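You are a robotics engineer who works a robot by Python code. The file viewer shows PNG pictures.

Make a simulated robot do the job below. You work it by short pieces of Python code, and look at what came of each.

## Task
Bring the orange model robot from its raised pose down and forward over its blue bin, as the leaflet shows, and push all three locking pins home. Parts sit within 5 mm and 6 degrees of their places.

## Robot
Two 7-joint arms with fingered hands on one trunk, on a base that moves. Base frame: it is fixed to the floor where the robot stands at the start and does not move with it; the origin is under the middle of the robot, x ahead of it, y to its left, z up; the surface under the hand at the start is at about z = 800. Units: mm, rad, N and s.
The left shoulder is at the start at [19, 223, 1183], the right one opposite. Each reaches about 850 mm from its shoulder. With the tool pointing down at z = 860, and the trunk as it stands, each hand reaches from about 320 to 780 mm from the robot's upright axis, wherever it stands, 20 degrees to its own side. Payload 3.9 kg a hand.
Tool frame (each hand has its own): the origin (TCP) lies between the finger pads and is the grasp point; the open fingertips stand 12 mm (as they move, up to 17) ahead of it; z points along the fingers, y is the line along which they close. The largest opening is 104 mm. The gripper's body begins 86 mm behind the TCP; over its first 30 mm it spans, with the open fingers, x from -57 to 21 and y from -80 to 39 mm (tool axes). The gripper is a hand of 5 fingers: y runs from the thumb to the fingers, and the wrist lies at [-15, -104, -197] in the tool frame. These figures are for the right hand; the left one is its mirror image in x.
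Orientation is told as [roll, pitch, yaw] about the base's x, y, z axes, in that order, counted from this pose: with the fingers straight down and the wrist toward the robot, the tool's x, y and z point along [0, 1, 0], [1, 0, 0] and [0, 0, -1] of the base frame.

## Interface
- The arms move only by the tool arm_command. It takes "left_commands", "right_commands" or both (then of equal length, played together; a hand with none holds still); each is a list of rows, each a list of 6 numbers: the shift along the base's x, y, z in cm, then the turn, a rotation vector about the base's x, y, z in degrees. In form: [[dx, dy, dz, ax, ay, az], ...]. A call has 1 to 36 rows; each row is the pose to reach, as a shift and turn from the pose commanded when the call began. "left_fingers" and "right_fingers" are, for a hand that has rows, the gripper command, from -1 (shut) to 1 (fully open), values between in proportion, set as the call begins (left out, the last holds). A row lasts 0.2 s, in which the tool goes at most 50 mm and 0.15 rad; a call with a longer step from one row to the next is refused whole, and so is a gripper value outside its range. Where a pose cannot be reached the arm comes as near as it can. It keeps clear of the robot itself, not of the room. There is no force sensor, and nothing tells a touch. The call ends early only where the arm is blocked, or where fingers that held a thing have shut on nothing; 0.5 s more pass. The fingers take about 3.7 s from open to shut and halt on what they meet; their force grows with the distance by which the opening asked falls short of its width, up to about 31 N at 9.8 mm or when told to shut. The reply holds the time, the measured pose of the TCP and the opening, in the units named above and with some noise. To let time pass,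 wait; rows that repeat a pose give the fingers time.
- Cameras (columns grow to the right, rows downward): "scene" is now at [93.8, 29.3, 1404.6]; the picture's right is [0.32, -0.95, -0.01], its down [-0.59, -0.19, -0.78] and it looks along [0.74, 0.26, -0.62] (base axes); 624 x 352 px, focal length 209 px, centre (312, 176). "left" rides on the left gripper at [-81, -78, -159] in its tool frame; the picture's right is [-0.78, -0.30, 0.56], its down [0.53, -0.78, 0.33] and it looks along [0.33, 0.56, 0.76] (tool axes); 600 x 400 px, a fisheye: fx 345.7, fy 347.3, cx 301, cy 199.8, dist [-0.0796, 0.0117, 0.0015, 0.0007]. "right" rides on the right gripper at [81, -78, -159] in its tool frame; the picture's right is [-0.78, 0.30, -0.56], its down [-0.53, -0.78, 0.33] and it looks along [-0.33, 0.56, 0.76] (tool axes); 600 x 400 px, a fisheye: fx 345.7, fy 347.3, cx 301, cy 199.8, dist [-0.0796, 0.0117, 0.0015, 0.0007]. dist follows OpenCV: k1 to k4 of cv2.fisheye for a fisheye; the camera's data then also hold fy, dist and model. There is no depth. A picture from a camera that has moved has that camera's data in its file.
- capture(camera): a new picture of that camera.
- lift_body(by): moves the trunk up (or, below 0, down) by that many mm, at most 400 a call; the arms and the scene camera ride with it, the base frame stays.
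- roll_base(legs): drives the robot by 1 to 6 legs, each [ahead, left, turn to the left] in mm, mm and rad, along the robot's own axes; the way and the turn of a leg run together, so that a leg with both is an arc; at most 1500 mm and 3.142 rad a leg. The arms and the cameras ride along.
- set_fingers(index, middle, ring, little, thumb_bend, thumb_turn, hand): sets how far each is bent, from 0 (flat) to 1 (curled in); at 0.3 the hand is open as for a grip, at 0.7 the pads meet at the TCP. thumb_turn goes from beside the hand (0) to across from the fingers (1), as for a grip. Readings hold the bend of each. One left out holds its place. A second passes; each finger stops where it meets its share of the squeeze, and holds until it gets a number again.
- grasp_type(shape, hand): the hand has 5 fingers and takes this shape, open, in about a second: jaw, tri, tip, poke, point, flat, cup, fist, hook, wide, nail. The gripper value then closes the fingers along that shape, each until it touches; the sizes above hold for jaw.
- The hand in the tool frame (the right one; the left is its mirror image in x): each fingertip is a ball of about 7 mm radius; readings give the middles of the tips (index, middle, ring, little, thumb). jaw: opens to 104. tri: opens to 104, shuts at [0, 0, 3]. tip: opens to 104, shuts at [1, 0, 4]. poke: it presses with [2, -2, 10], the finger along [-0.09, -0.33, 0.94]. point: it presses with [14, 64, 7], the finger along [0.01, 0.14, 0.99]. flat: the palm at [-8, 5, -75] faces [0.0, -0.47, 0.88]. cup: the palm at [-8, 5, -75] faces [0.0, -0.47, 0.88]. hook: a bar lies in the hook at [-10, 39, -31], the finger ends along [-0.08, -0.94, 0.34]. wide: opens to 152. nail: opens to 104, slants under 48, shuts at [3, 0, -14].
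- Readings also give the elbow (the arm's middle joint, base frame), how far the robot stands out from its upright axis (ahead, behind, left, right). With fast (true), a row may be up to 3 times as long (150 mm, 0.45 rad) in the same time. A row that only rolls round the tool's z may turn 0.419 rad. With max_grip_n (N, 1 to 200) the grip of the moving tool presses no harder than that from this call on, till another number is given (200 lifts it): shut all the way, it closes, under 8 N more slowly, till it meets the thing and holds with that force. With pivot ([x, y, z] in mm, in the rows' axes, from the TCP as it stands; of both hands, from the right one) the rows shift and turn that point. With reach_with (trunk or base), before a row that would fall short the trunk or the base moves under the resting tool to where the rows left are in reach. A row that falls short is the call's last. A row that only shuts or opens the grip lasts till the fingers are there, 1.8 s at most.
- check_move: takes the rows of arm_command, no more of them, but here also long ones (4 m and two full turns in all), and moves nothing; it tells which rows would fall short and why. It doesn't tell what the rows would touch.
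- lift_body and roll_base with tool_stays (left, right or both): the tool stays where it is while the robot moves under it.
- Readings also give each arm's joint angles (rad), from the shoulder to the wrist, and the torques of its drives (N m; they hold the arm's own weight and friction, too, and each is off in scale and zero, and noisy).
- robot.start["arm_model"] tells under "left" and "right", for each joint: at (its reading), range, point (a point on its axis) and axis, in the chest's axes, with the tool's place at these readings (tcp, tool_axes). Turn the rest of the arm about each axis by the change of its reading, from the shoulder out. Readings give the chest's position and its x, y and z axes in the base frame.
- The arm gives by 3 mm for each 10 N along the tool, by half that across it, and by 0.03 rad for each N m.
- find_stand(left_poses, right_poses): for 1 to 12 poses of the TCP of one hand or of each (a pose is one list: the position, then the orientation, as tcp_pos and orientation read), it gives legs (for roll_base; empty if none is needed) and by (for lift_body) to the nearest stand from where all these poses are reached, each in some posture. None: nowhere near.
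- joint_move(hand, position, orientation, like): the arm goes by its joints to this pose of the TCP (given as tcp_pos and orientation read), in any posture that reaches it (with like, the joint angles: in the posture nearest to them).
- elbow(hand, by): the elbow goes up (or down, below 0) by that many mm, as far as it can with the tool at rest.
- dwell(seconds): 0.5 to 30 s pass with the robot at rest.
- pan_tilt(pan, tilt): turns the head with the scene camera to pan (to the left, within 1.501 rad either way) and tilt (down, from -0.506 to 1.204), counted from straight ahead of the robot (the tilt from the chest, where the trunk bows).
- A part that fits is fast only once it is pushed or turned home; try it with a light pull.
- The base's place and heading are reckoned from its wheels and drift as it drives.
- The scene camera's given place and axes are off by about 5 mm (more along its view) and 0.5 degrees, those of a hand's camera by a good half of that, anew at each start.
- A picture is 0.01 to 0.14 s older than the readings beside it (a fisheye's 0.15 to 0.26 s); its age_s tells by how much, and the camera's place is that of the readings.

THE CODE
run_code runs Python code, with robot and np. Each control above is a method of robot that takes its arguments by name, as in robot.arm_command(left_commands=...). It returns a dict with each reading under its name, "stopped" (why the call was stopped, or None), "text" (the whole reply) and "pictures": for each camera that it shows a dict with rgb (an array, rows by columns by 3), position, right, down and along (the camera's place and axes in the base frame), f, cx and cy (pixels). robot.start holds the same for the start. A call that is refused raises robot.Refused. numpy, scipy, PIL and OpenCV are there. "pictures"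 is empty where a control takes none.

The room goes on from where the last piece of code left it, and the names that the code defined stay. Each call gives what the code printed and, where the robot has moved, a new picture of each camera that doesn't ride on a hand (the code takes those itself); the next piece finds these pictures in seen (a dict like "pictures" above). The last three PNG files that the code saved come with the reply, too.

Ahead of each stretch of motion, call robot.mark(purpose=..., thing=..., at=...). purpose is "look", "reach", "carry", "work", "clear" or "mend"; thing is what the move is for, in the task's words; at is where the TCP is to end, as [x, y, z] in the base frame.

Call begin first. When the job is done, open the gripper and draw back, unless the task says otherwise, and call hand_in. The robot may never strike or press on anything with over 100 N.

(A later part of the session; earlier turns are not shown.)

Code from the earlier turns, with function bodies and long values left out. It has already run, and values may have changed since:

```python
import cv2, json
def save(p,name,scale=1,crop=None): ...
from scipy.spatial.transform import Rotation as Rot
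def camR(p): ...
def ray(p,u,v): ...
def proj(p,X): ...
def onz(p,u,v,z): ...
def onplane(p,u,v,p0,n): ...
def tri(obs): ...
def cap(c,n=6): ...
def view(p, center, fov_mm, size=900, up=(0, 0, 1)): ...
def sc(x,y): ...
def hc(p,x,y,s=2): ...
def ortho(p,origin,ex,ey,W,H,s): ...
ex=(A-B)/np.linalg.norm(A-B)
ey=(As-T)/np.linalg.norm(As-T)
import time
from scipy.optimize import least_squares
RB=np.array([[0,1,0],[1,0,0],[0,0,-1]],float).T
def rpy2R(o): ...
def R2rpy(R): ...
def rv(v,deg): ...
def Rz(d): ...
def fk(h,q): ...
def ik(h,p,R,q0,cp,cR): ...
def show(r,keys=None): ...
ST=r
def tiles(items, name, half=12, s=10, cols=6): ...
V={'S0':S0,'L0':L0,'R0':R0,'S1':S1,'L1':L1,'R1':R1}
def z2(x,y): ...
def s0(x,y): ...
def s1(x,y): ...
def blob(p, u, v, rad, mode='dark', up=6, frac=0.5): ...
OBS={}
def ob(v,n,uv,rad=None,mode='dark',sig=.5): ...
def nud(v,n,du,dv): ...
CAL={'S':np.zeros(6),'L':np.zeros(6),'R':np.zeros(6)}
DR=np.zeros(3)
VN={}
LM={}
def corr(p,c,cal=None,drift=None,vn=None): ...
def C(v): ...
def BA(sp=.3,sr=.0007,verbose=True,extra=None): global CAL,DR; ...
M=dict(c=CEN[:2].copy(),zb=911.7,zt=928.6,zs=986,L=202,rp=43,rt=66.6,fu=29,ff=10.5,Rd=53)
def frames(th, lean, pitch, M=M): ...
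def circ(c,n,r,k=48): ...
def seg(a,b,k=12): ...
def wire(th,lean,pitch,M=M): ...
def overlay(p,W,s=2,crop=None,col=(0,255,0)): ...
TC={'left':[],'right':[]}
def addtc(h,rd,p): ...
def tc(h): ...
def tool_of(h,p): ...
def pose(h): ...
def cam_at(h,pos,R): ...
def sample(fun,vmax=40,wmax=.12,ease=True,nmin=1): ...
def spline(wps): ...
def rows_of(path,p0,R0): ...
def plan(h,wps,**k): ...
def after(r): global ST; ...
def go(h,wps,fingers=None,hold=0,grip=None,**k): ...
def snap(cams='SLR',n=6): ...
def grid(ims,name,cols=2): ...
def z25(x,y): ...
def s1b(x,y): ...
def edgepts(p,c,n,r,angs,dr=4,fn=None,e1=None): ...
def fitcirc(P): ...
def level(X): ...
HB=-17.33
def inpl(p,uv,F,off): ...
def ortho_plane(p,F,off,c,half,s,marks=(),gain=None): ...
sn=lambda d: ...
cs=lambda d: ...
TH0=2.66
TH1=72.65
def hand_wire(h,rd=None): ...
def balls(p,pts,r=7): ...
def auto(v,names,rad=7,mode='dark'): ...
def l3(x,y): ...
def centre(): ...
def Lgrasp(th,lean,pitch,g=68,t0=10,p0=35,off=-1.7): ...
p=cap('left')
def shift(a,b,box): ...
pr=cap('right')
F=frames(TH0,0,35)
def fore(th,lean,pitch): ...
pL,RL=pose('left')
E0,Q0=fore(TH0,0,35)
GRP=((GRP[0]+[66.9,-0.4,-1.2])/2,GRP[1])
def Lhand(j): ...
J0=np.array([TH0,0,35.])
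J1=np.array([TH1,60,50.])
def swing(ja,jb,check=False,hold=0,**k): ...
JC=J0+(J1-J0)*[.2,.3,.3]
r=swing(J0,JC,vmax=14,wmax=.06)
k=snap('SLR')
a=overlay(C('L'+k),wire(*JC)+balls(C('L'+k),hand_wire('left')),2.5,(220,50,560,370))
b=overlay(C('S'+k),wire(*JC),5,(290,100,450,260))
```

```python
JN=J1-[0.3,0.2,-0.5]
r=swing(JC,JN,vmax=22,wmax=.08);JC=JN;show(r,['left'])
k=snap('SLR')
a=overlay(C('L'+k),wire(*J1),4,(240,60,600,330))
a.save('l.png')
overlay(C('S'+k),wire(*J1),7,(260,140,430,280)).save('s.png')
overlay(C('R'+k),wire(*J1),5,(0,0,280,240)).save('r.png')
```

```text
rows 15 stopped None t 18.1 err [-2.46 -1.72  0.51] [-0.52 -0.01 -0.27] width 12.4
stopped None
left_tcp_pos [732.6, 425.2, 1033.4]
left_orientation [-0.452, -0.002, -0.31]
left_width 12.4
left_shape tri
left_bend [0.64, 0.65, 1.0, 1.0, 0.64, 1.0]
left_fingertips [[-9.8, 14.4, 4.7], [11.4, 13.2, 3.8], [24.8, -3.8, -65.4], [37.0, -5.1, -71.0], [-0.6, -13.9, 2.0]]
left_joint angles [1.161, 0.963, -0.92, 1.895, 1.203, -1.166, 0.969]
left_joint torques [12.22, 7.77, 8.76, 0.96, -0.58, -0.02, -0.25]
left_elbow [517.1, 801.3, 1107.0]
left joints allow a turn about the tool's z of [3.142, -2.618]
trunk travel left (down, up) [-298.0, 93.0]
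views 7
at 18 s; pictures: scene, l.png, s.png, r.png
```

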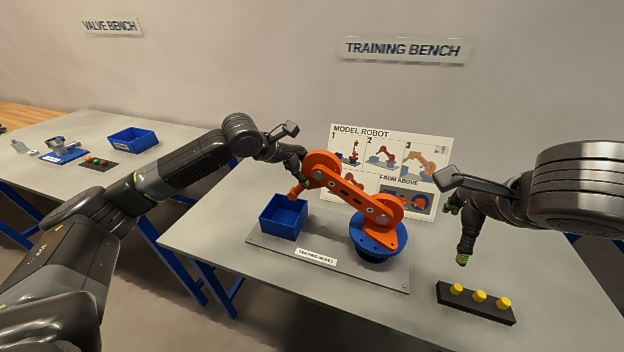

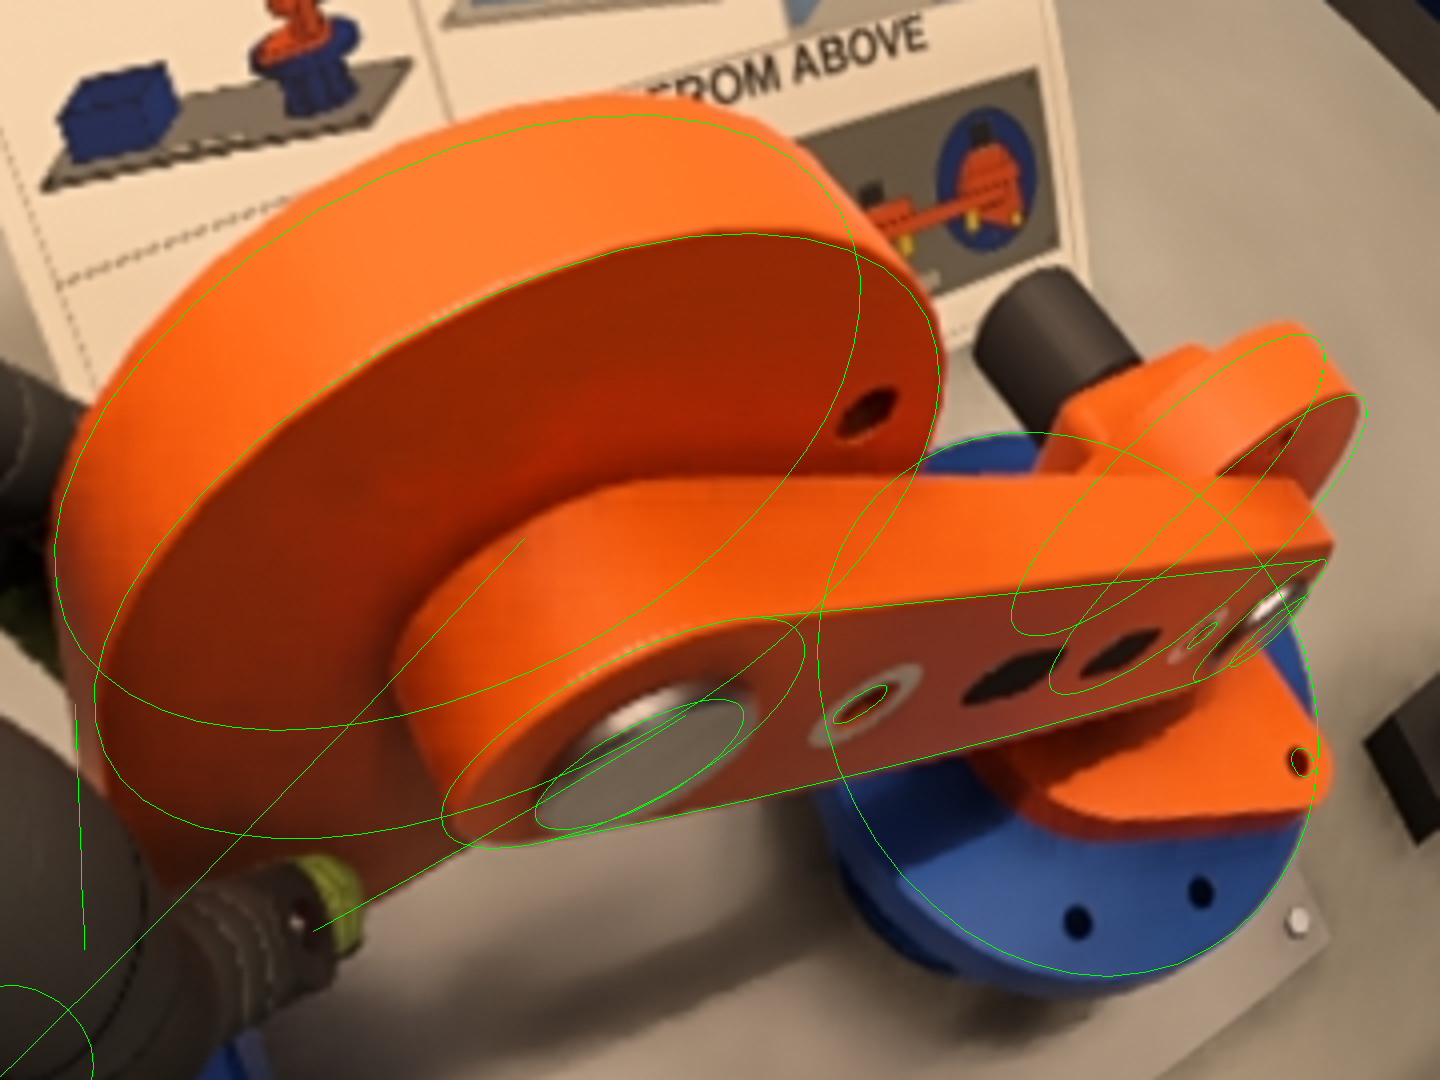

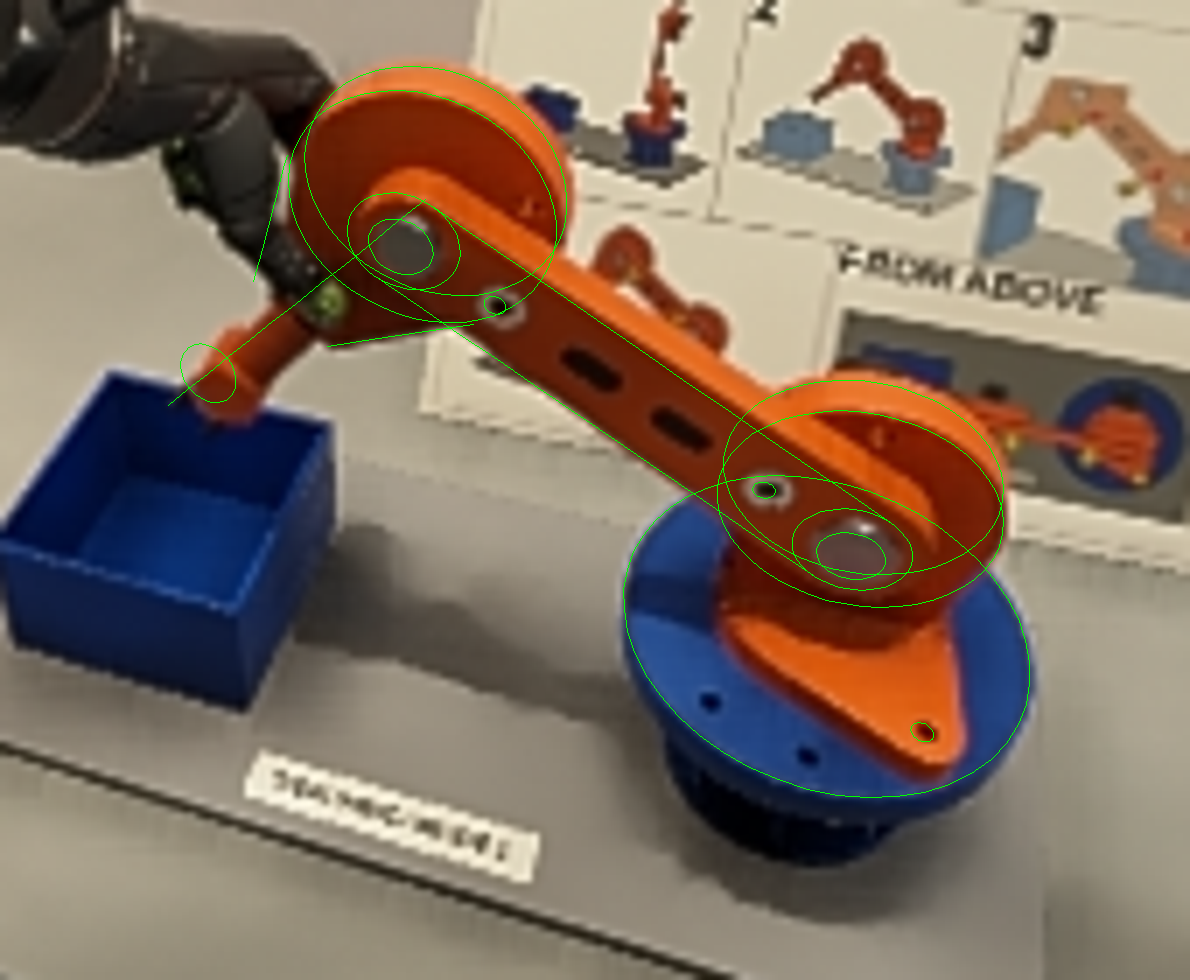

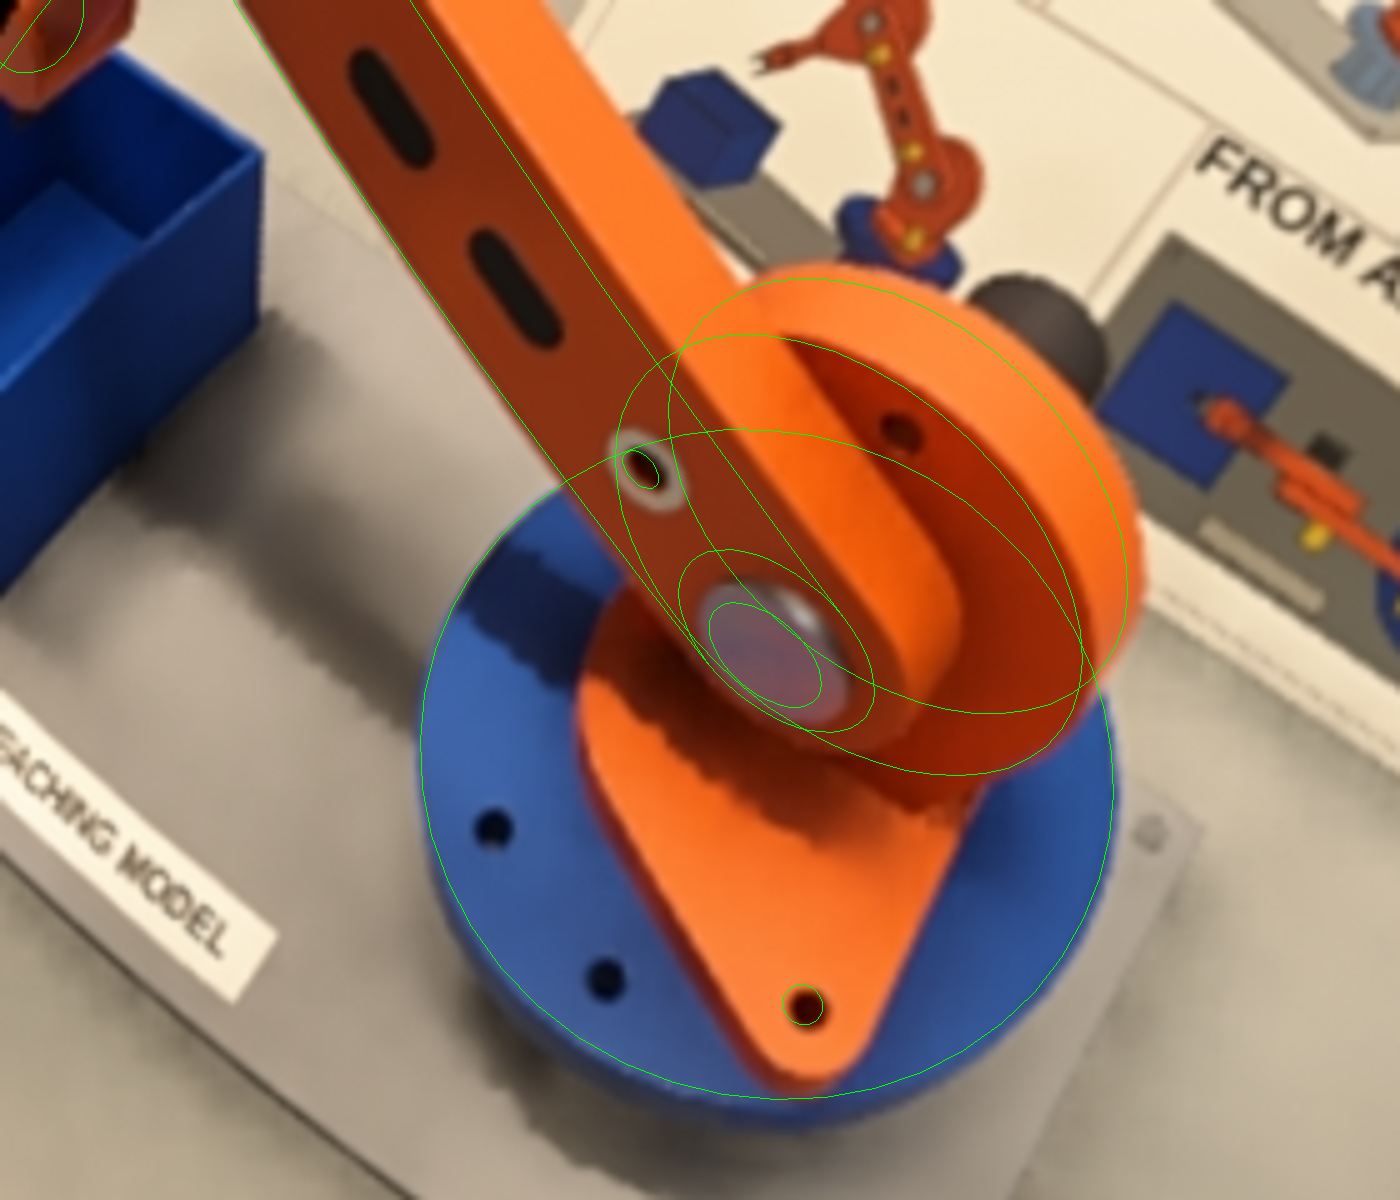

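```python
from scipy.ndimage import map_coordinates, gaussian_filter1d
def fitring(p,c,n,r,dr=1.6,iters=4,freer=True,sector=None,k=48,minc=6):
    n=np.array(n,float);a=np.cross(n,[.3,.5,.81]);a/=np.linalg.norm(a);b=np.cross(n,a);c=np.array(c,float)
    img=p['rgb'].astype(np.float32);t=np.linspace(0,2*np.pi,k,endpoint=False);D=np.cos(t)[:,None]*a+np.sin(t)[:,None]*b
    if sector is not None: keep=sector(D);D=D[keep];t=t[keep]
    r0=r
    for it in range(iters):
        rs=np.linspace(r-dr,r+dr,41);X=c+D[:,None,:]*rs[None,:,None];q=proj(p,X.reshape(-1,3)).astype(np.float32).reshape(len(D),41,2)
        v=cv2.remap(img,q[...,0].copy(),q[...,1].copy(),cv2.INTER_CUBIC)
        g=np.linalg.norm(gaussian_filter1d(v,2,axis=1,order=1,mode='nearest'),axis=2)/(rs[1]-rs[0])
        gm=g.max(1);w=np.clip(g-.6*gm[:,None],0,None);re=(w*rs).sum(1)/np.maximum(w.sum(1),1e-9);wt=np.sqrt(np.minimum(gm,np.median(gm))/np.median(gm))*(gm>minc)
        s=least_squares(lambda x:np.r_[wt*(x[0]*np.cos(t)+x[1]*np.sin(t)+x[2]-re),(x[2]-r0)*(.3 if freer else 10)],[0,0,r],loss='cauchy',f_scale=.25)
        c=c+s.x[0]*a+s.x[1]*b;r=s.x[2]
    return c,r,float(np.median(np.abs(s.fun)))
DIM=dict(cx=M['c'][0],cy=M['c'][1],zb=M['zb'],ht=16.3,hs=M['zs']-M['zb'],L=200,rp=40,rt=66.63,fu=27.3,ff=8.5,fc=30.2,hb=HB,k1=80,k2=120)
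def mp(name,j,D=None):
    D=D or DIM;th,lean,pitch=j;t=np.radians(th);a=np.array([np.cos(t),np.sin(t),0]);n=np.array([-a[1],a[0],0]);z=np.array([0,0,1.])
    c=np.array([D['cx'],D['cy'],D['zb']]);S=c+z*D['hs'];du=a*sn(lean)+z*cs(lean);E=S+D['L']*du
    hd=lambda d:np.array([cs(d),sn(d),0])
    if name=='ha': return c+D['rt']*hd(D['hb']+180),z
    if name=='hb': return c+D['rt']*hd(D['hb']+215),z
    if name=='hc': return c+D['rt']*hd(D['hb']+145),z
    if name=='tab': return c+z*D['ht']+D['rt']*hd(th+125),z
    if name=='s0': return S+z*D['rp']+n*D['ff'],n
    if name=='sh': return S+du*D['rp']+n*D['fu'],n
    if name=='eh': return E-du*D['rp']+n*D['fu'],n
    if name=='ecap': return E+n*D['fc'],n
    if name=='scap': return S+n*D['fc'],n
    if name in('k1','k2'): return S+du*D[name]+n*D['fu'],n
    if name in('e1','e2'):
        d=pitch-35-(45 if name=='e1' else 0);return E+D['rp']*(-a*cs(d)+z*sn(d))+n*D['ff'],n
MN=['ha','hb','hc','tab','s0','sh','eh','ecap','scap','k1','k2','e1','e2']
RAD=dict(ha=4,hb=4,hc=4,tab=4,s0=4,sh=8.7,eh=8.7,ecap=12.5,scap=15.5,e1=4,e2=4)
for kk in list(OBS):
    nn={'tab0':'tab','eh0':'eh','sh0':'sh','ecap0':'ecap','scap0':'scap','e1_0':'e1','e2_0':'e2'}.get(kk[1])
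    if nn: OBS[(kk[0],nn)]=OBS.pop(kk)
JS={'0':J0.copy()};GRPV={}
def jof(v): return GRPV.get(v[1:],'0')
def meas(v,names,shift=(0,0),sig=.25,dr=None):
    p=C(v);its=[]
    for nme in names:
        c,n=mp(nme,JS[jof(v)]);uv=np.array(OBS[(v,nme)][:2]) if (v,nme) in OBS else proj(p,c)[0]+shift
        c1=onplane(p,*uv,c,n)
        if nme in RAD:
            dist=np.linalg.norm(c-p['position'])/p['f']
            c2,r,e=fitring(p,c1,n,RAD[nme],dr=dr or max(1.6,1.5*dist));uv=proj(p,c2)[0];ring=proj(p,circ(c2,n,r,24))
        else:
            rad=20*p['f']/np.linalg.norm(c-p['position']);uv=blob(p,*uv,rad);uv=blob(p,*uv,rad);r=e=0;ring=[]
        OBS[(v,nme)]=(uv[0],uv[1],sig*(1 if nme in('sh','eh','ha','hb','hc','tab','k1','k2') else 1.8));its.append((f'{v} {nme} r{r:.1f} e{e:.2f}',p,uv[0],uv[1],ring))
    return its
its=meas('L2',['eh','sh','ecap','e1','e2'])+meas('L3',['eh','ecap','e2','tab','ha'])
JS['7']=J1+[0,-.5,3];GRPV['7']='7'
def l7(x,y): return (240+(x+.5)/4-.5,60+(y+.5)/4-.5)
ob('L7','e2',l7(868,413));ob('L7','eh',l7(866,706));ob('L7','ecap',l7(646,766));ob('L7','s0',l7(1281,443));ob('L7','sh',l7(1199,636));ob('L7','scFR',l7(1299,920),6,'bright')
ob('R7','s0',(901/5-.4,433/5-.4));ob('R7','sh',(648/5-.4,471/5-.4));ob('R7','scap',(770/5-.4,657/5-.4))
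its+=meas('L7',['eh','sh','ecap','e2','s0','tab','ha','hc'])+meas('R7',['sh','s0','tab','ha','hc','k1','k2'])+meas('S7',['sh','eh','ecap','k1','k2'],shift=(.7,.3))+meas('L2',['k1','k2'])
for n in ('ha','hc','tab'): ob('S7',n,tuple(proj(C('S7'),mp(n,JS['7'])[0])[0]),3.5)
def track(v,v0,names,half=7):
    # carry landmark picks from view v0 to a nearby view v by warped patch matching
    p,p0=C(v),C(v0)
    for n in names:
        o=OBS[(v0,n)];X=LM[n];X=onz(p0,o[0],o[1],X[2]);uv=proj(p,X)[0]
        g=np.arange(-half,half+1.);nrm=np.array([0,0,1.]) if not n.startswith('lf') else np.cross(ex,ey)
        pts=np.array([onplane(p,uv[0]+a,uv[1]+b,X,nrm) for b in g for a in g]);q=proj(p0,pts)
        T=np.stack([map_coordinates(p0['rgb'][...,c].astype(float),[q[:,1],q[:,0]],order=1) for c in range(3)],1);T-=T.mean(0);T/=np.linalg.norm(T)
        mx,my=np.meshgrid(g+uv[0],g+uv[1]);img=p['rgb'].astype(np.float32)
        def sc_(d):
            A=cv2.remap(img,(mx+d[0]).astype(np.float32),(my+d[1]).astype(np.float32),cv2.INTER_CUBIC).reshape(-1,3);A=A-A.mean(0);return -(A*T).sum()/np.linalg.norm(A)
        d=min([(a,b) for a in range(-6,7) for b in range(-6,7)],key=sc_)
        for st in (.3,.08): d=min([(d[0]+a*st,d[1]+b*st) for a in range(-3,4) for b in range(-3,4)],key=sc_)
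        if -sc_(d)>.8: OBS[(v,n)]=(uv[0]+d[0],uv[1]+d[1],o[2])
        print(v,n,np.round(d,2),round(-sc_(d),2),end=' | ')
    print()
track('R7','R1',['scFR','scBR','p1','lfBR','lfBL','lfTR','binBR','labBR','labFR'])
track('S7','S1',['scFR','scFL','p1','p2','p3','lfBR','lfBL','lfTR','binBR','binBL','binFL','labBR','labFR','labBL','labFL'],5)
tiles(its,'a.png',half=18,s=5,cols=8)
save(V['L7'],'l.png',2)
```

```text
R7 scFR [0.38 1.16] 0.98 | R7 scBR [0.14 0.78] 0.96 | R7 p1 [0.62 1.  ] 1.0 | R7 lfBR [0.3  0.46] 0.98 | R7 lfBL [ 5.92 -2.94] 0.63 | R7 lfTR [0.7  0.52] 1.0 | R7 binBR [-0.22 -0.14] 0.99 | R7 labBR [-0.14  0.7 ] 1.0 | R7 labFR [-0.16  0.62] 1.0 | 
S7 scFR [0.3 0. ] 0.91 | S7 scFL [0.22 0.  ] 0.97 | S7 p1 [0.3  0.08] 0.99 | S7 p2 [0.38 0.16] 0.98 | S7 p3 [0.22 0.  ] 0.98 | S7 lfBR [ 0.14 -0.3 ] 0.91 | S7 lfBL [0.3  0.08] 0.95 | S7 lfTR [0.22 0.14] 0.99 | S7 binBR [0.3 0. ] 0.99 | S7 binBL [0.22 0.08] 1.0 | S7 binFL [ 0.22 -0.08] 0.99 | S7 labBR [0.3 0. ] 0.97 | S7 labFR [0.38 0.08] 0.98 | S7 labBL [0.38 0.08] 0.94 | S7 labFL [0.16 0.08] 0.98 |
at 18 s; pictures: a.png, l.png
```

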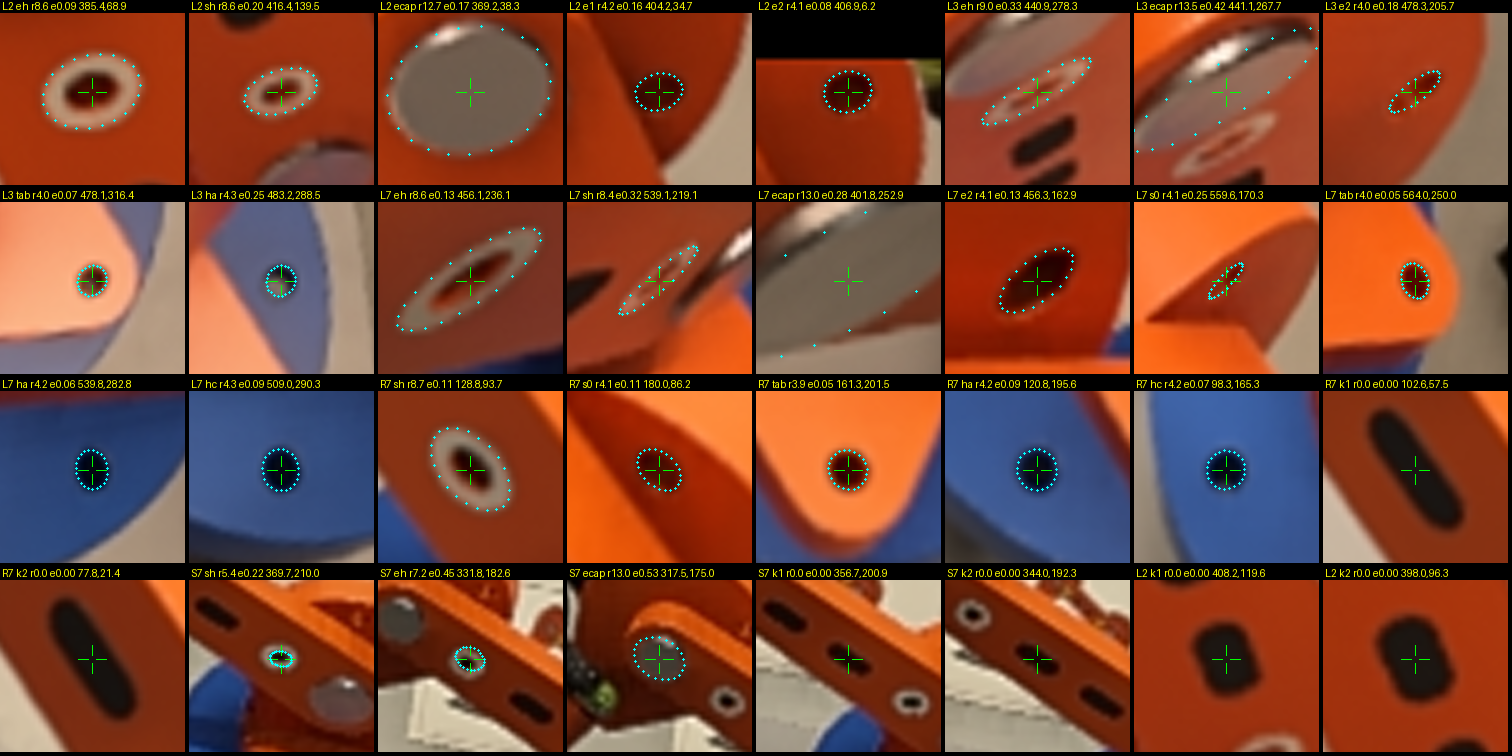

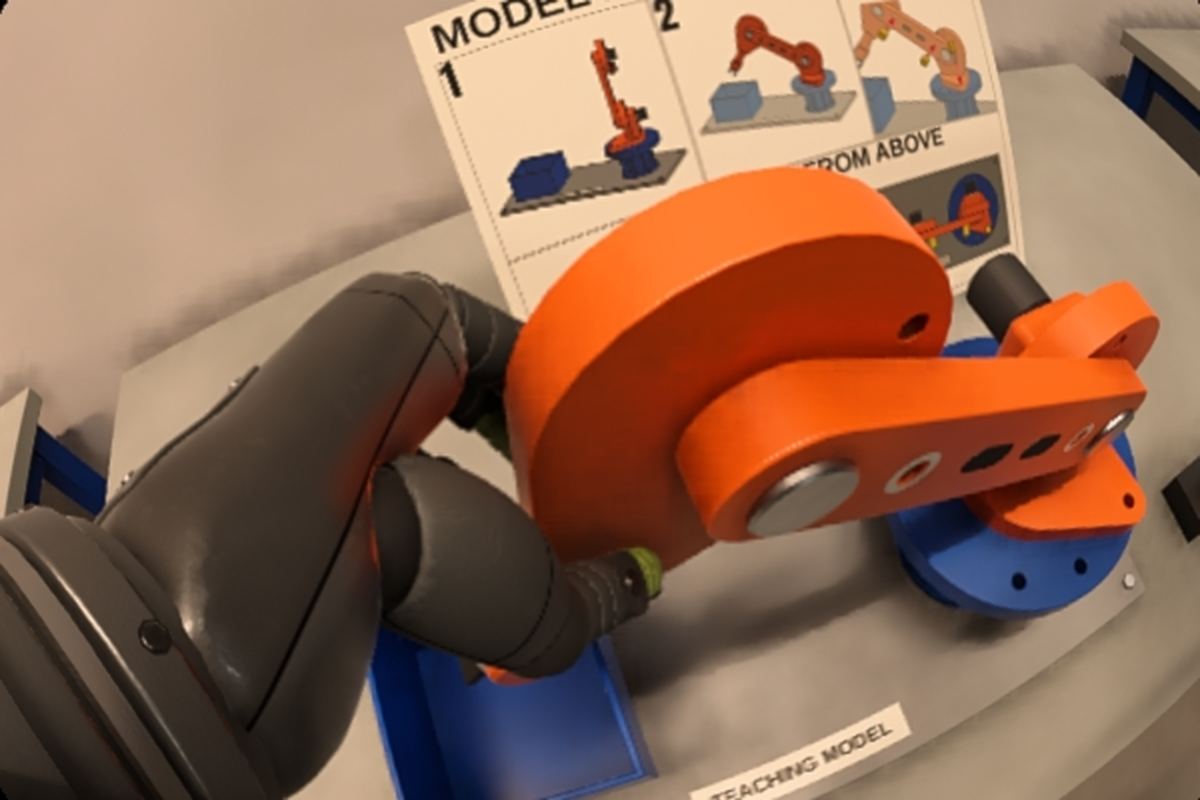

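```python
ob('L7','labBR',z2(899,702));ob('L7','labFR',z2(912,734));ob('L7','labBL',z2(689,794));ob('L7','lfTL',z2(405,24),sig=.8);ob('S1','lfTL',s1(355,367),sig=.8)
track('L7','L1',['binFR'])
DK=list(DIM.keys());DIM0=dict(DIM);DSD=dict(cx=10,cy=10,zb=10,ht=2,hs=5,L=5,rp=2,rt=2,fu=2,ff=2,fc=2,hb=1,k1=5,k2=5)
def BA2(verbose=True):
    global CAL,DR
    names=sorted({k[1] for k in OBS if k[1] not in MN});names=[n for n in names if sum(k[1]==n for k in OBS)>=2]
    views=sorted({k[0] for k in OBS});js=sorted(JS)
    for n in names:
        if n not in LM: LM[n]=tri([(C(k[0]),o[0],o[1]) for k,o in OBS.items() if k[1]==n])[0]
    nv=len(views);i1=21+6*nv;i2=i1+len(DK);i3=i2+3*len(js)
    x0=np.r_[CAL['S'],CAL['L'],CAL['R'],DR,np.concatenate([VN.get(v,np.zeros(6)) for v in views]),[DIM[k] for k in DK],np.concatenate([JS[j] for j in js]),np.concatenate([LM[n] for n in names])]
    pri=np.r_[[5,5,8,.009,.009,.009],[3,3,4,.005,.005,.005]*2,[15,15,.02],np.concatenate([[.5]*3+[.001]*3 if v[0]=='S' else [.7]*3+[.002]*3 for v in views]),[DSD[k] for k in DK],np.concatenate([[10,.15,10] if j=='0' else [10]*3 for j in js])]
    mu=np.r_[np.zeros(i1),[DIM0[k] for k in DK],np.concatenate([J0 if j=='0' else J1 for j in js])]
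    per={v:[(k[1],o) for k,o in OBS.items() if k[0]==v and (k[1] in names or k[1] in MN)] for v in views}
    oo={v:np.array([a[1] for a in per[v]]) for v in views};base={v:(camR(V[v]),np.array(V[v]['position'],float)) for v in views}
    def fv(x,i):
        v=views[i];cal={'S':x[:6],'L':x[6:12],'R':x[12:18]};D=dict(zip(DK,x[i1:i2]));j=x[i2+3*js.index(jof(v)):][:3];X=x[i3:].reshape(-1,3)
        q=corr(V[v],v[0],cal,x[18:21] if v[1:]=='0' else None,x[21+6*i:27+6*i])
        return proj(q,np.array([mp(n,j,D)[0] if n in MN else X[names.index(n)] for n,_ in per[v]]))-oo[v][:,:2]
    def lev(x):
        X=dict(zip(names,x[i3:].reshape(-1,3)));X['ha']=X['hb']=np.zeros(3);return np.array(level(X))
    def f(x): return np.concatenate([(x[:i3]-mu)/pri,lev(x)]+[(fv(x,i)/oo[v][:,2:3]).ravel() for i,v in enumerate(views)])
    xs=np.r_[pri,np.ones(3*len(names))]
    def jac(x):
        blocks=[np.c_[np.diag(1/pri),np.zeros((i3,len(x)-i3))]]
        def num(g,idx):
            g0=g(x);Jm=np.zeros((len(g0),len(x)))
            for a in idx: y=x.copy();h=xs[a]*1e-4;y[a]+=h;Jm[:,a]=(g(y)-g0)/h
            return Jm
        blocks.append(num(lev,range(i3+2,len(x),3)))
        for i,v in enumerate(views):
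            c='SLR'.index(v[0]);jj=i2+3*js.index(jof(v))
            idx=list(range(6*c,6*c+6))+([18,19,20] if v[1:]=='0' else [])+list(range(21+6*i,27+6*i))+list(range(i1,i2))+[jj,jj+1,jj+2]+[i3+3*names.index(n)+a for n,_ in per[v] if n in names for a in range(3)]
            blocks.append(num(lambda y:(fv(y,i)/oo[v][:,2:3]).ravel(),idx))
        return np.vstack(blocks)
    s=least_squares(f,x0,jac=jac,x_scale=xs,loss='soft_l1',f_scale=2,max_nfev=15,ftol=1e-5)
    x=s.x;CAL={'S':x[:6],'L':x[6:12],'R':x[12:18]};DR=x[18:21];DIM.update(zip(DK,x[i1:i2]))
    for i,v in enumerate(views): VN[v]=x[21+6*i:27+6*i]
    for i,j in enumerate(js): JS[j]=x[i2+3*i:i2+3*i+3]
    for n,X in zip(names,x[i3:].reshape(-1,3)): LM[n]=X
    cov=np.linalg.inv(s.jac.T@s.jac);sd=np.sqrt(np.diag(cov))
    M.update(c=np.array([DIM['cx'],DIM['cy']]),zb=DIM['zb'],zt=DIM['zb']+DIM['ht'],zs=DIM['zb']+DIM['hs'],L=DIM['L'],rp=DIM['rp'],rt=DIM['rt'],fu=DIM['fu'],ff=DIM['ff'])
    if verbose:
        for i,v in enumerate(views):
            if verbose is not True and int(v[1:])<verbose: continue
            e=fv(x,i);print(v,len(e),'rms %.2f'%np.sqrt((e**2).mean()),[(a[0],np.round(ee,1).tolist()) for a,ee in zip(per[v],e) if np.linalg.norm(ee)>2.2*a[1][2]],np.round(VN[v]*[1,1,1,1e3,1e3,1e3],1))
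        for i,c in enumerate('SLR'): print(c,np.round(CAL[c]*[1,1,1,1e3,1e3,1e3],1),np.round(sd[6*i:6*i+6]*[1,1,1,1e3,1e3,1e3],1))
        print({k:(round(float(DIM[k]),2),round(float(sd[i1+i]),2)) for i,k in enumerate(DK)})
    for i,j in enumerate(js):
        a=i2+3*i;A=np.zeros((3,len(x)));A[0,a]=1;A[0,i1+DK.index('hb')]=-1;A[1,a+1]=1;A[2,a+2]=1;A[2,a+1]=-1
        print('state',j,JS[j],'joint errors',np.round(A@x-[90,60,-10],2),'+-',np.round(np.sqrt(np.diag(A@cov@A.T)),2))
t0=time.time();BA2();print(time.time()-t0)
```

```text
L7 binFR [1. 3.] 0.89 | 
L0 10 rms 0.40 [] [-0.1  0.2  0.1  0.5  0.   0.3]
L1 8 rms 0.29 [] [ 0.1 -0.1 -0.  -0.2 -0.4 -0.1]
L2 24 rms 0.30 [] [-0.1  0.1 -0.1  0.5 -0.2 -0. ]
L3 9 rms 0.27 [('ha', [-0.4, 0.4])] [ 0.3 -0.1 -0.1 -0.2 -0.4  0.2]
L7 14 rms 0.65 [('binFR', [-1.5, -2.5])] [-0.2 -0.3  0.3 -1.   0.5 -0.5]
R0 9 rms 0.48 [('labBR', [-0.2, 1.2]), ('labFR', [-1.3, -0.5])] [ 0.  -0.1 -0.  -0.4  0.  -0.3]
R1 13 rms 0.32 [] [-0.1 -0.   0.  -0.   0.3 -0.1]
R7 16 rms 0.27 [] [ 0.1  0.2 -0.   0.3 -0.5  0.3]
S0 19 rms 0.23 [] [ 0.1 -0.1  0.  -0.1 -0.3 -0.2]
S1 25 rms 0.28 [('e2', [0.4, 0.4])] [-0.1 -0.  -0.  -0.   0.2  0. ]
S7 23 rms 0.31 [('sh', [-0.6, -0.5]), ('eh', [-0.9, 0.5])] [ 0.   0.1 -0.   0.2 -0.   0.2]
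S [ 3.3  1.6  2.7  6.2  5.9 -1.5] [1.6 2.  2.2 2.6 2.7 2.4]
L [ 0.2 -1.7 -1.  -0.5  3.4 -0.5] [1.1 1.1 1.7 2.  2.  2.5]
R [ 1.8  0.7  2.3 -3.7 -1.   1.6] [1.4 1.3 1.7 2.7 2.3 2.5]
{'cx': (668.77, 1.03), 'cy': (221.85, 1.12), 'zb': (910.98, 2.53), 'ht': (16.43, 0.36), 'hs': (73.68, 0.62), 'L': (199.78, 0.96), 'rp': (40.1, 0.23), 'rt': (66.85, 0.37), 'fu': (27.1, 0.35), 'ff': (7.92, 0.42), 'fc': (30.1, 0.41), 'hb': (-17.35, 0.21), 'k1': (80.05, 0.46), 'k2': (120.02, 0.62)}
state 0 [ 2.782 -0.018 35.522] joint errors [-69.87 -60.02  45.54] +- [0.2  0.11 0.59]
state 7 [73.16  59.539 53.789] joint errors [ 0.51 -0.46  4.25] +- [0.16 0.2  1.05]
1.063187837600708
at 18 s; pictures: none, as the robot has not moved
```

```python
OBS.pop(('L7','binFR'))
_mp=mp
def mp(name,j,D=None):
    D=D or DIM
    if name=='wr':
        E,n=_mp('ecap',j,D);E=E-n*D['fc'];a=np.array([n[1],-n[0],0]);z=np.array([0,0,1.])
        return E+D['wg']*(a*cs(j[2])-z*sn(j[2]))+D['wh']*(a*sn(j[2])+z*cs(j[2]))+n*D['wn'],n
    return _mp(name,j,D)
MN.append('wr');RAD['wr']=13.5
for k_,v_,s_ in (('wg',140,10),('wn',17,2),('wh',0,.7)): DIM[k_]=v_;DIM0[k_]=v_;DSD[k_]=s_;DK.append(k_)
ob('L2','wr',z25(725,323));ob('S7','wr',(260+230.5/7-.5,140+398.5/7-.5))
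its=meas('L2',['wr'])+meas('S7',['wr'])
for n in ('sh','eh'): ob('S7',n,OBS[('S7',n)][:2],7,'blue');its.append((n,V['S7'],*OBS[('S7',n)][:2]))
tiles(its,'a.png',half=20,s=9,cols=4)
BA2(7)
```

```text
L7 13 rms 0.21 [] [-0.1 -0.4  0.5 -0.  -0.5 -1.8]
R7 16 rms 0.21 [] [ 0.3  0.3 -0.4 -0.2 -0.7  0.4]
S7 24 rms 0.20 [] [ 0.   0.3  0.2  0.4 -0.1  0.3]
S [ 3.4  3.1  2.6  6.5  4.4 -0.8] [1.6 2.  2.1 2.6 2.7 2.4]
L [ 0.7 -0.2  0.6 -0.3  2.4 -0.8] [1.1 1.1 1.7 1.9 1.9 2.5]
R [ 0.6  2.   3.3 -1.8 -1.4  1.8] [1.4 1.3 1.7 2.6 2.3 2.5]
{'cx': (668.92, 1.02), 'cy': (222.31, 1.09), 'zb': (908.51, 2.54), 'ht': (16.48, 0.34), 'hs': (73.83, 0.57), 'L': (199.98, 0.95), 'rp': (40.24, 0.22), 'rt': (66.92, 0.36), 'fu': (27.24, 0.33), 'ff': (7.74, 0.37), 'fc': (30.13, 0.39), 'hb': (-17.29, 0.21), 'k1': (80.22, 0.45), 'k2': (120.17, 0.62), 'wg': (138.95, 2.04), 'wn': (15.27, 1.78), 'wh': (0.31, 0.68)}
state 0 [ 2.717  0.051 34.918] joint errors [-69.99 -59.95  44.87] +- [0.19 0.11 0.43]
state 7 [73.27  59.348 52.664] joint errors [ 0.56 -0.65  3.32] +- [0.15 0.16 0.53]
at 18 s; pictures: a.png
```

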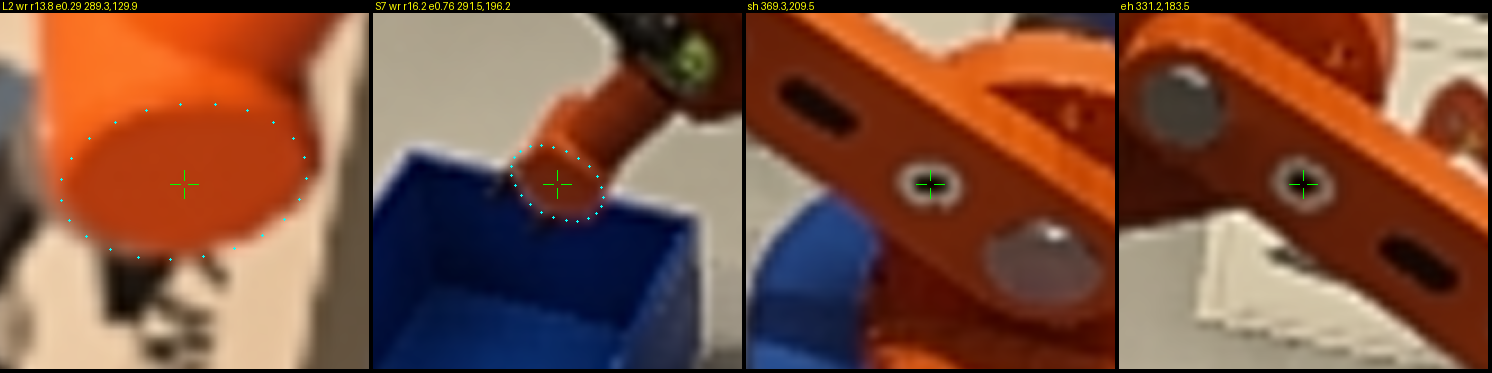

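```python
def measure_all(k,prev,j,R=True):
    JS[k]=np.array(j,float);GRPV[k]=k;its=[]
    for c in 'SLR':
        if c+prev in VN: VN[c+k]=VN[c+prev].copy()
    its+=meas('L'+k,['eh','sh','ecap','e2','s0','tab','ha','hc'])
    track('L'+k,'L7',['scFR','labBR','labFR','lfTL'])
    if R:
        its+=meas('R'+k,['sh','s0','tab','ha','hc','k1','k2'])
        track('R'+k,'R1',['scFR','scBR','p1','lfBR','lfTR','binBR','labBR','labFR'])
    v='S'+k;its+=meas(v,['ecap','k1','k2'])
    for n,rad,mode in (('ha',3.5,'dark'),('hc',3.5,'dark'),('tab',3.5,'dark'),('sh',7,'blue'),('eh',7,'blue')):
        ob(v,n,tuple(proj(C(v),mp(n,JS[k])[0])[0]),rad,mode);its.append((n,V[v],*OBS[(v,n)][:2]))
    track(v,'S1',['scFR','scFL','p1','p2','p3','lfBR','lfBL','lfTR','binBR','binBL','binFL','labBR','labFR','labBL','labFL'],5)
    return its
JN=JC+[-.56,.65,-2.8]
r=swing(JC,JN,vmax=2,wmax=.02);JC=JN;show(r,['left_f','left_joint t'])
k=snap('SLR')
its=measure_all(k,'7',J1+[.3,-.3,1]);BA2(8)
c,n=mp('wr',JS[k]);its.append(('wr',V['S'+k],*proj(C('S'+k),c)[0],proj(C('S'+k),circ(c,n,13.8,24))))
tiles(its,'a.png',half=18,s=5,cols=8)
```

```text
rows 5 stopped None t 19.6 err [-3.57  0.51  3.18] [-0.47  0.02 -0.02] width 11.8
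stopped None
left_fingertips [[-11.9, 14.1, 3.7], [11.4, 13.2, 3.8], [24.8, -3.8, -65.4], [37.0, -5.1, -71.0], [-0.9, -15.5, 3.6]]
left_joint torques [13.44, 6.49, 9.04, 0.79, -0.7, 0.12, -0.26]
views 8
L8 scFR [-0.78  0.22] 0.97 | L8 labBR [-1.52  0.  ] 1.0 | L8 labFR [-1.46  0.16] 1.0 | L8 lfTL [-1.22 -1.08] 1.0 | 
R8 scFR [0. 0.] 0.99 | R8 scBR [-0.48 -0.22] 0.93 | R8 p1 [ 0.   -0.22] 1.0 | R8 lfBR [-0.08 -0.4 ] 0.98 | R8 lfTR [ 0.14 -0.3 ] 1.0 | R8 binBR [-0.3  -0.52] 0.99 | R8 labBR [-0.22 -0.08] 1.0 | R8 labFR [-0.14 -0.3 ] 1.0 | 
S8 scFR [-0.14 -0.22] 0.9 | S8 scFL [-0.16 -0.16] 0.97 | S8 p1 [-0.22 -0.22] 0.99 | S8 p2 [-0.22 -0.14] 0.98 | S8 p3 [-0.3  -0.22] 0.98 | S8 lfBR [-0.38 -0.38] 0.91 | S8 lfBL [0. 0.] 0.95 | S8 lfTR [-0.14  0.08] 0.98 | S8 binBR [-0.08 -0.08] 0.99 | S8 binBL [-0.16  0.  ] 1.0 | S8 binFL [-0.14 -0.16] 0.99 | S8 labBR [-0.08 -0.22] 0.97 | S8 labFR [ 0.08 -0.08] 0.98 | S8 labBL [0.08 0.  ] 0.94 | S8 labFL [-0.08  0.  ] 0.98 | 
L8 12 rms 0.23 [('sh', [-0.1, -0.7])] [-0.6 -0.7 -0.  -0.8  0.8 -0.7]
R8 15 rms 0.19 [] [ 0.2  0.1 -0.3 -0.1 -0.3 -0. ]
S8 23 rms 0.19 [] [-0.1  0.2  0.   0.1  0.   0.3]
S [ 2.8  4.   2.7  6.9  4.4 -1.5] [1.5 1.9 2.1 2.4 2.6 2.2]
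L [ 1.3  0.5  0.9 -0.3  2.1 -1.1] [1.  1.  1.7 1.8 1.8 2.4]
R [-0.1  2.2  3.9 -1.3 -1.4  1.6] [1.2 1.2 1.7 2.4 2.1 2.4]
{'cx': (668.97, 0.97), 'cy': (222.6, 1.04), 'zb': (907.67, 2.44), 'ht': (16.61, 0.29), 'hs': (74.0, 0.5), 'L': (199.94, 0.91), 'rp': (40.24, 0.21), 'rt': (66.98, 0.34), 'fu': (27.39, 0.29), 'ff': (7.85, 0.31), 'fc': (30.38, 0.34), 'hb': (-17.3, 0.19), 'k1': (80.1, 0.41), 'k2': (120.1, 0.58), 'wg': (138.86, 1.98), 'wn': (15.52, 1.72), 'wh': (0.26, 0.67)}
state 0 [ 2.75   0.034 34.859] joint errors [-69.95 -59.97  44.82] +- [0.17 0.1  0.41]
state 7 [73.27  59.346 52.569] joint errors [ 0.57 -0.65  3.22] +- [0.14 0.15 0.51]
state 8 [73.216 60.434 49.658] joint errors [ 0.52  0.43 -0.78] +- [0.14 0.17 0.86]
at 20 s; pictures: scene, a.png
```

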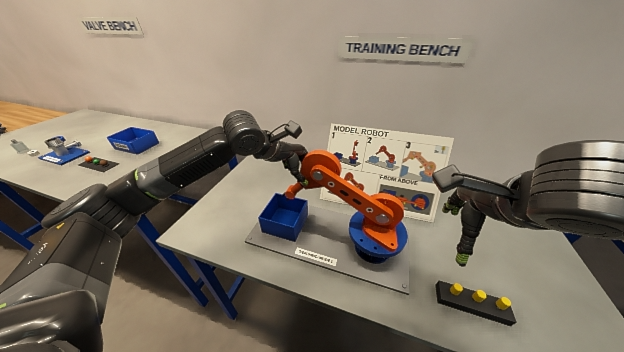

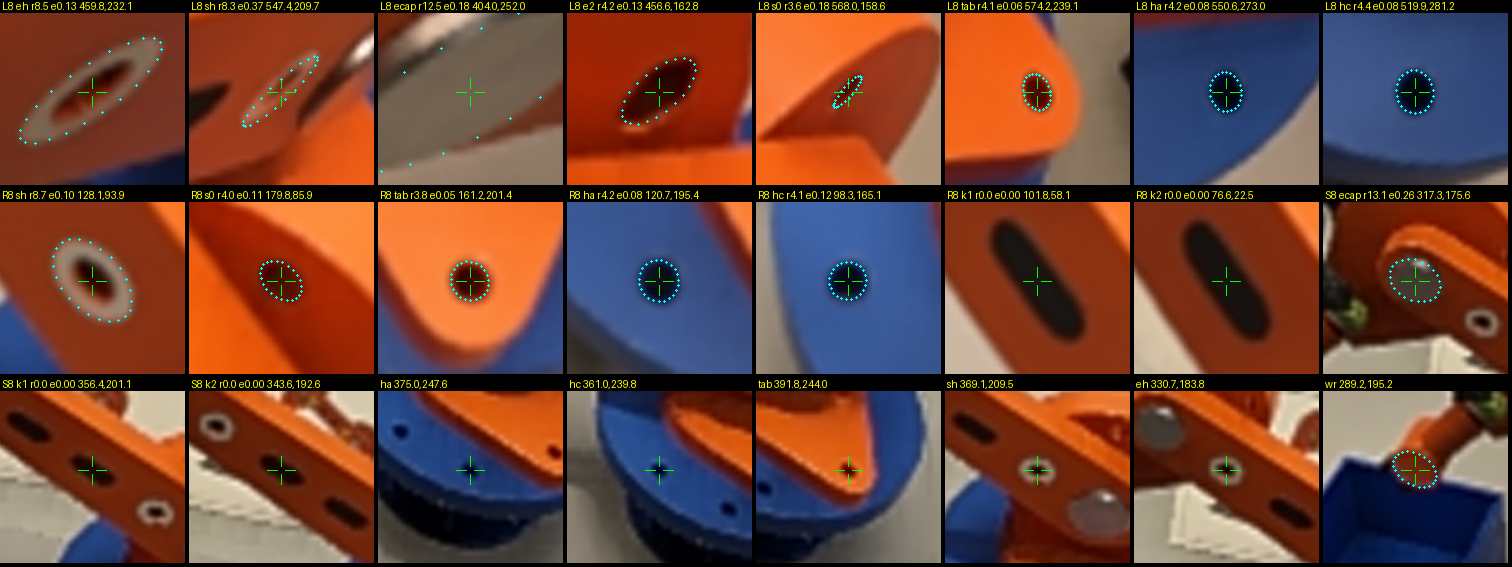

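```python
HB=DIM['hb'];QB=Rz(HB)
def rel(X): return (np.array(X)-[DIM['cx'],DIM['cy'],0])@QB
print([ (n,np.round(LM[n],1)) for n in ('p1','p2','p3')])
RT=Rz(HB-52)@RB
pk=LM['p1']+[0,0,-8]
robot.mark(purpose='reach',thing='first locking pin',at=[round(float(x)) for x in pk])
r=after(robot.grasp_type(shape='tri',hand='right'))
rows,path=plan('right',[(pk+[0,0,75],RT),(pk+[0,0,40],RT)],vmax=35,wmax=.12)
hole=mp('tab',J1)[0]
r2,_=plan('right',[(pk+[0,0,40],RT),(pk,RT),(pk+[0,0,60],RT),(hole+[0,0,70],RT),(hole+[0,0,16],RT)],vmax=50,wmax=.15)
print(robot.check_move(right_commands=r2)['text'])
JN=JC+[-.5,0,0];n=len(rows)
lrows=rows_of([Lhand(JC+(JN-JC)*min(1,(i+1)/4)) for i in range(n)],*Lhand(JC))
r=after(robot.arm_command(left_commands=lrows,right_commands=rows,right_fingers=-0.3));JC=JN
show(r,['time','right','left_f','left_w','left_joint t','chest'])
p,R=pose('right');print(p-path[-1][0],np.degrees(Rot.from_matrix(R@RT.T).as_rotvec()))
k=snap('SLR')
overlay(C('R'+k),balls(C('R'+k),hand_wire('right'))+[circ(LM[n],[0,0,1],9) for n in ('p1','p2','p3')],2.5).save('r.png')
overlay(C('S'+k),balls(C('S'+k),hand_wire('right'))+[circ(LM[n],[0,0,1],9) for n in ('p1','p2','p3')],7,(400,180,550,320)).save('s.png')
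```

```text
[('p1', array([530.2,  46.2, 862.6])), ('p2', array([515.6,  -0.9, 862.6])), ('p3', array([500.8, -48.8, 862.6]))]
every row is in reach
right fingertips at the last pose, as now bent (base frame): [[634.0, 153.0, 939.0], [618.0, 146.0, 938.0], [579.0, 202.0, 996.0], [568.0, 200.0, 1001.0], [584.0, 260.0, 939.0]]
stopped None
time 24.3
left_width 11.7
left_fingertips [[-6.6, 13.1, 3.5], [6.2, 15.1, 4.1], [24.8, -3.8, -65.4], [37.0, -5.1, -71.0], [1.4, -15.1, 1.9]]
left_joint torques [13.72, 5.17, 9.26, 1.54, -0.62, 0.46, -0.29]
right_tcp_pos [531.6, 49.9, 894.2]
right_orientation [0.0, 0.0, -1.204]
right_width 36.0
right_shape tri
right_bend [0.56, 0.56, 0.95, 0.96, 0.56, 1.0]
right_fingertips [[9.3, 25.2, 4.5], [-9.4, 23.7, 4.1], [-25.3, -6.9, -54.9], [-36.2, -8.0, -62.1], [-0.4, -25.8, 2.8]]
right_joint angles [1.705, 0.744, -2.002, 2.075, 0.967, -1.648, 2.318]
right_joint torques [13.46, -0.46, 5.63, 0.13, -0.63, -0.43, -0.07]
right_elbow [318.0, -91.9, 1202.3]
right joints allow a turn about the tool's z of [0.873, -1.571]
chest position [164.6, 403.3, 1182.5]
chest axes [[0.9569, -0.2883, -0.0348], [0.2885, 0.9575, -0.0001], [0.0333, -0.0099, 0.9994]]
[ 2.804  2.453 -0.708] [ 0.155 -0.057  0.307]
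views 9
at 24 s; pictures: scene, r.png, s.png
```

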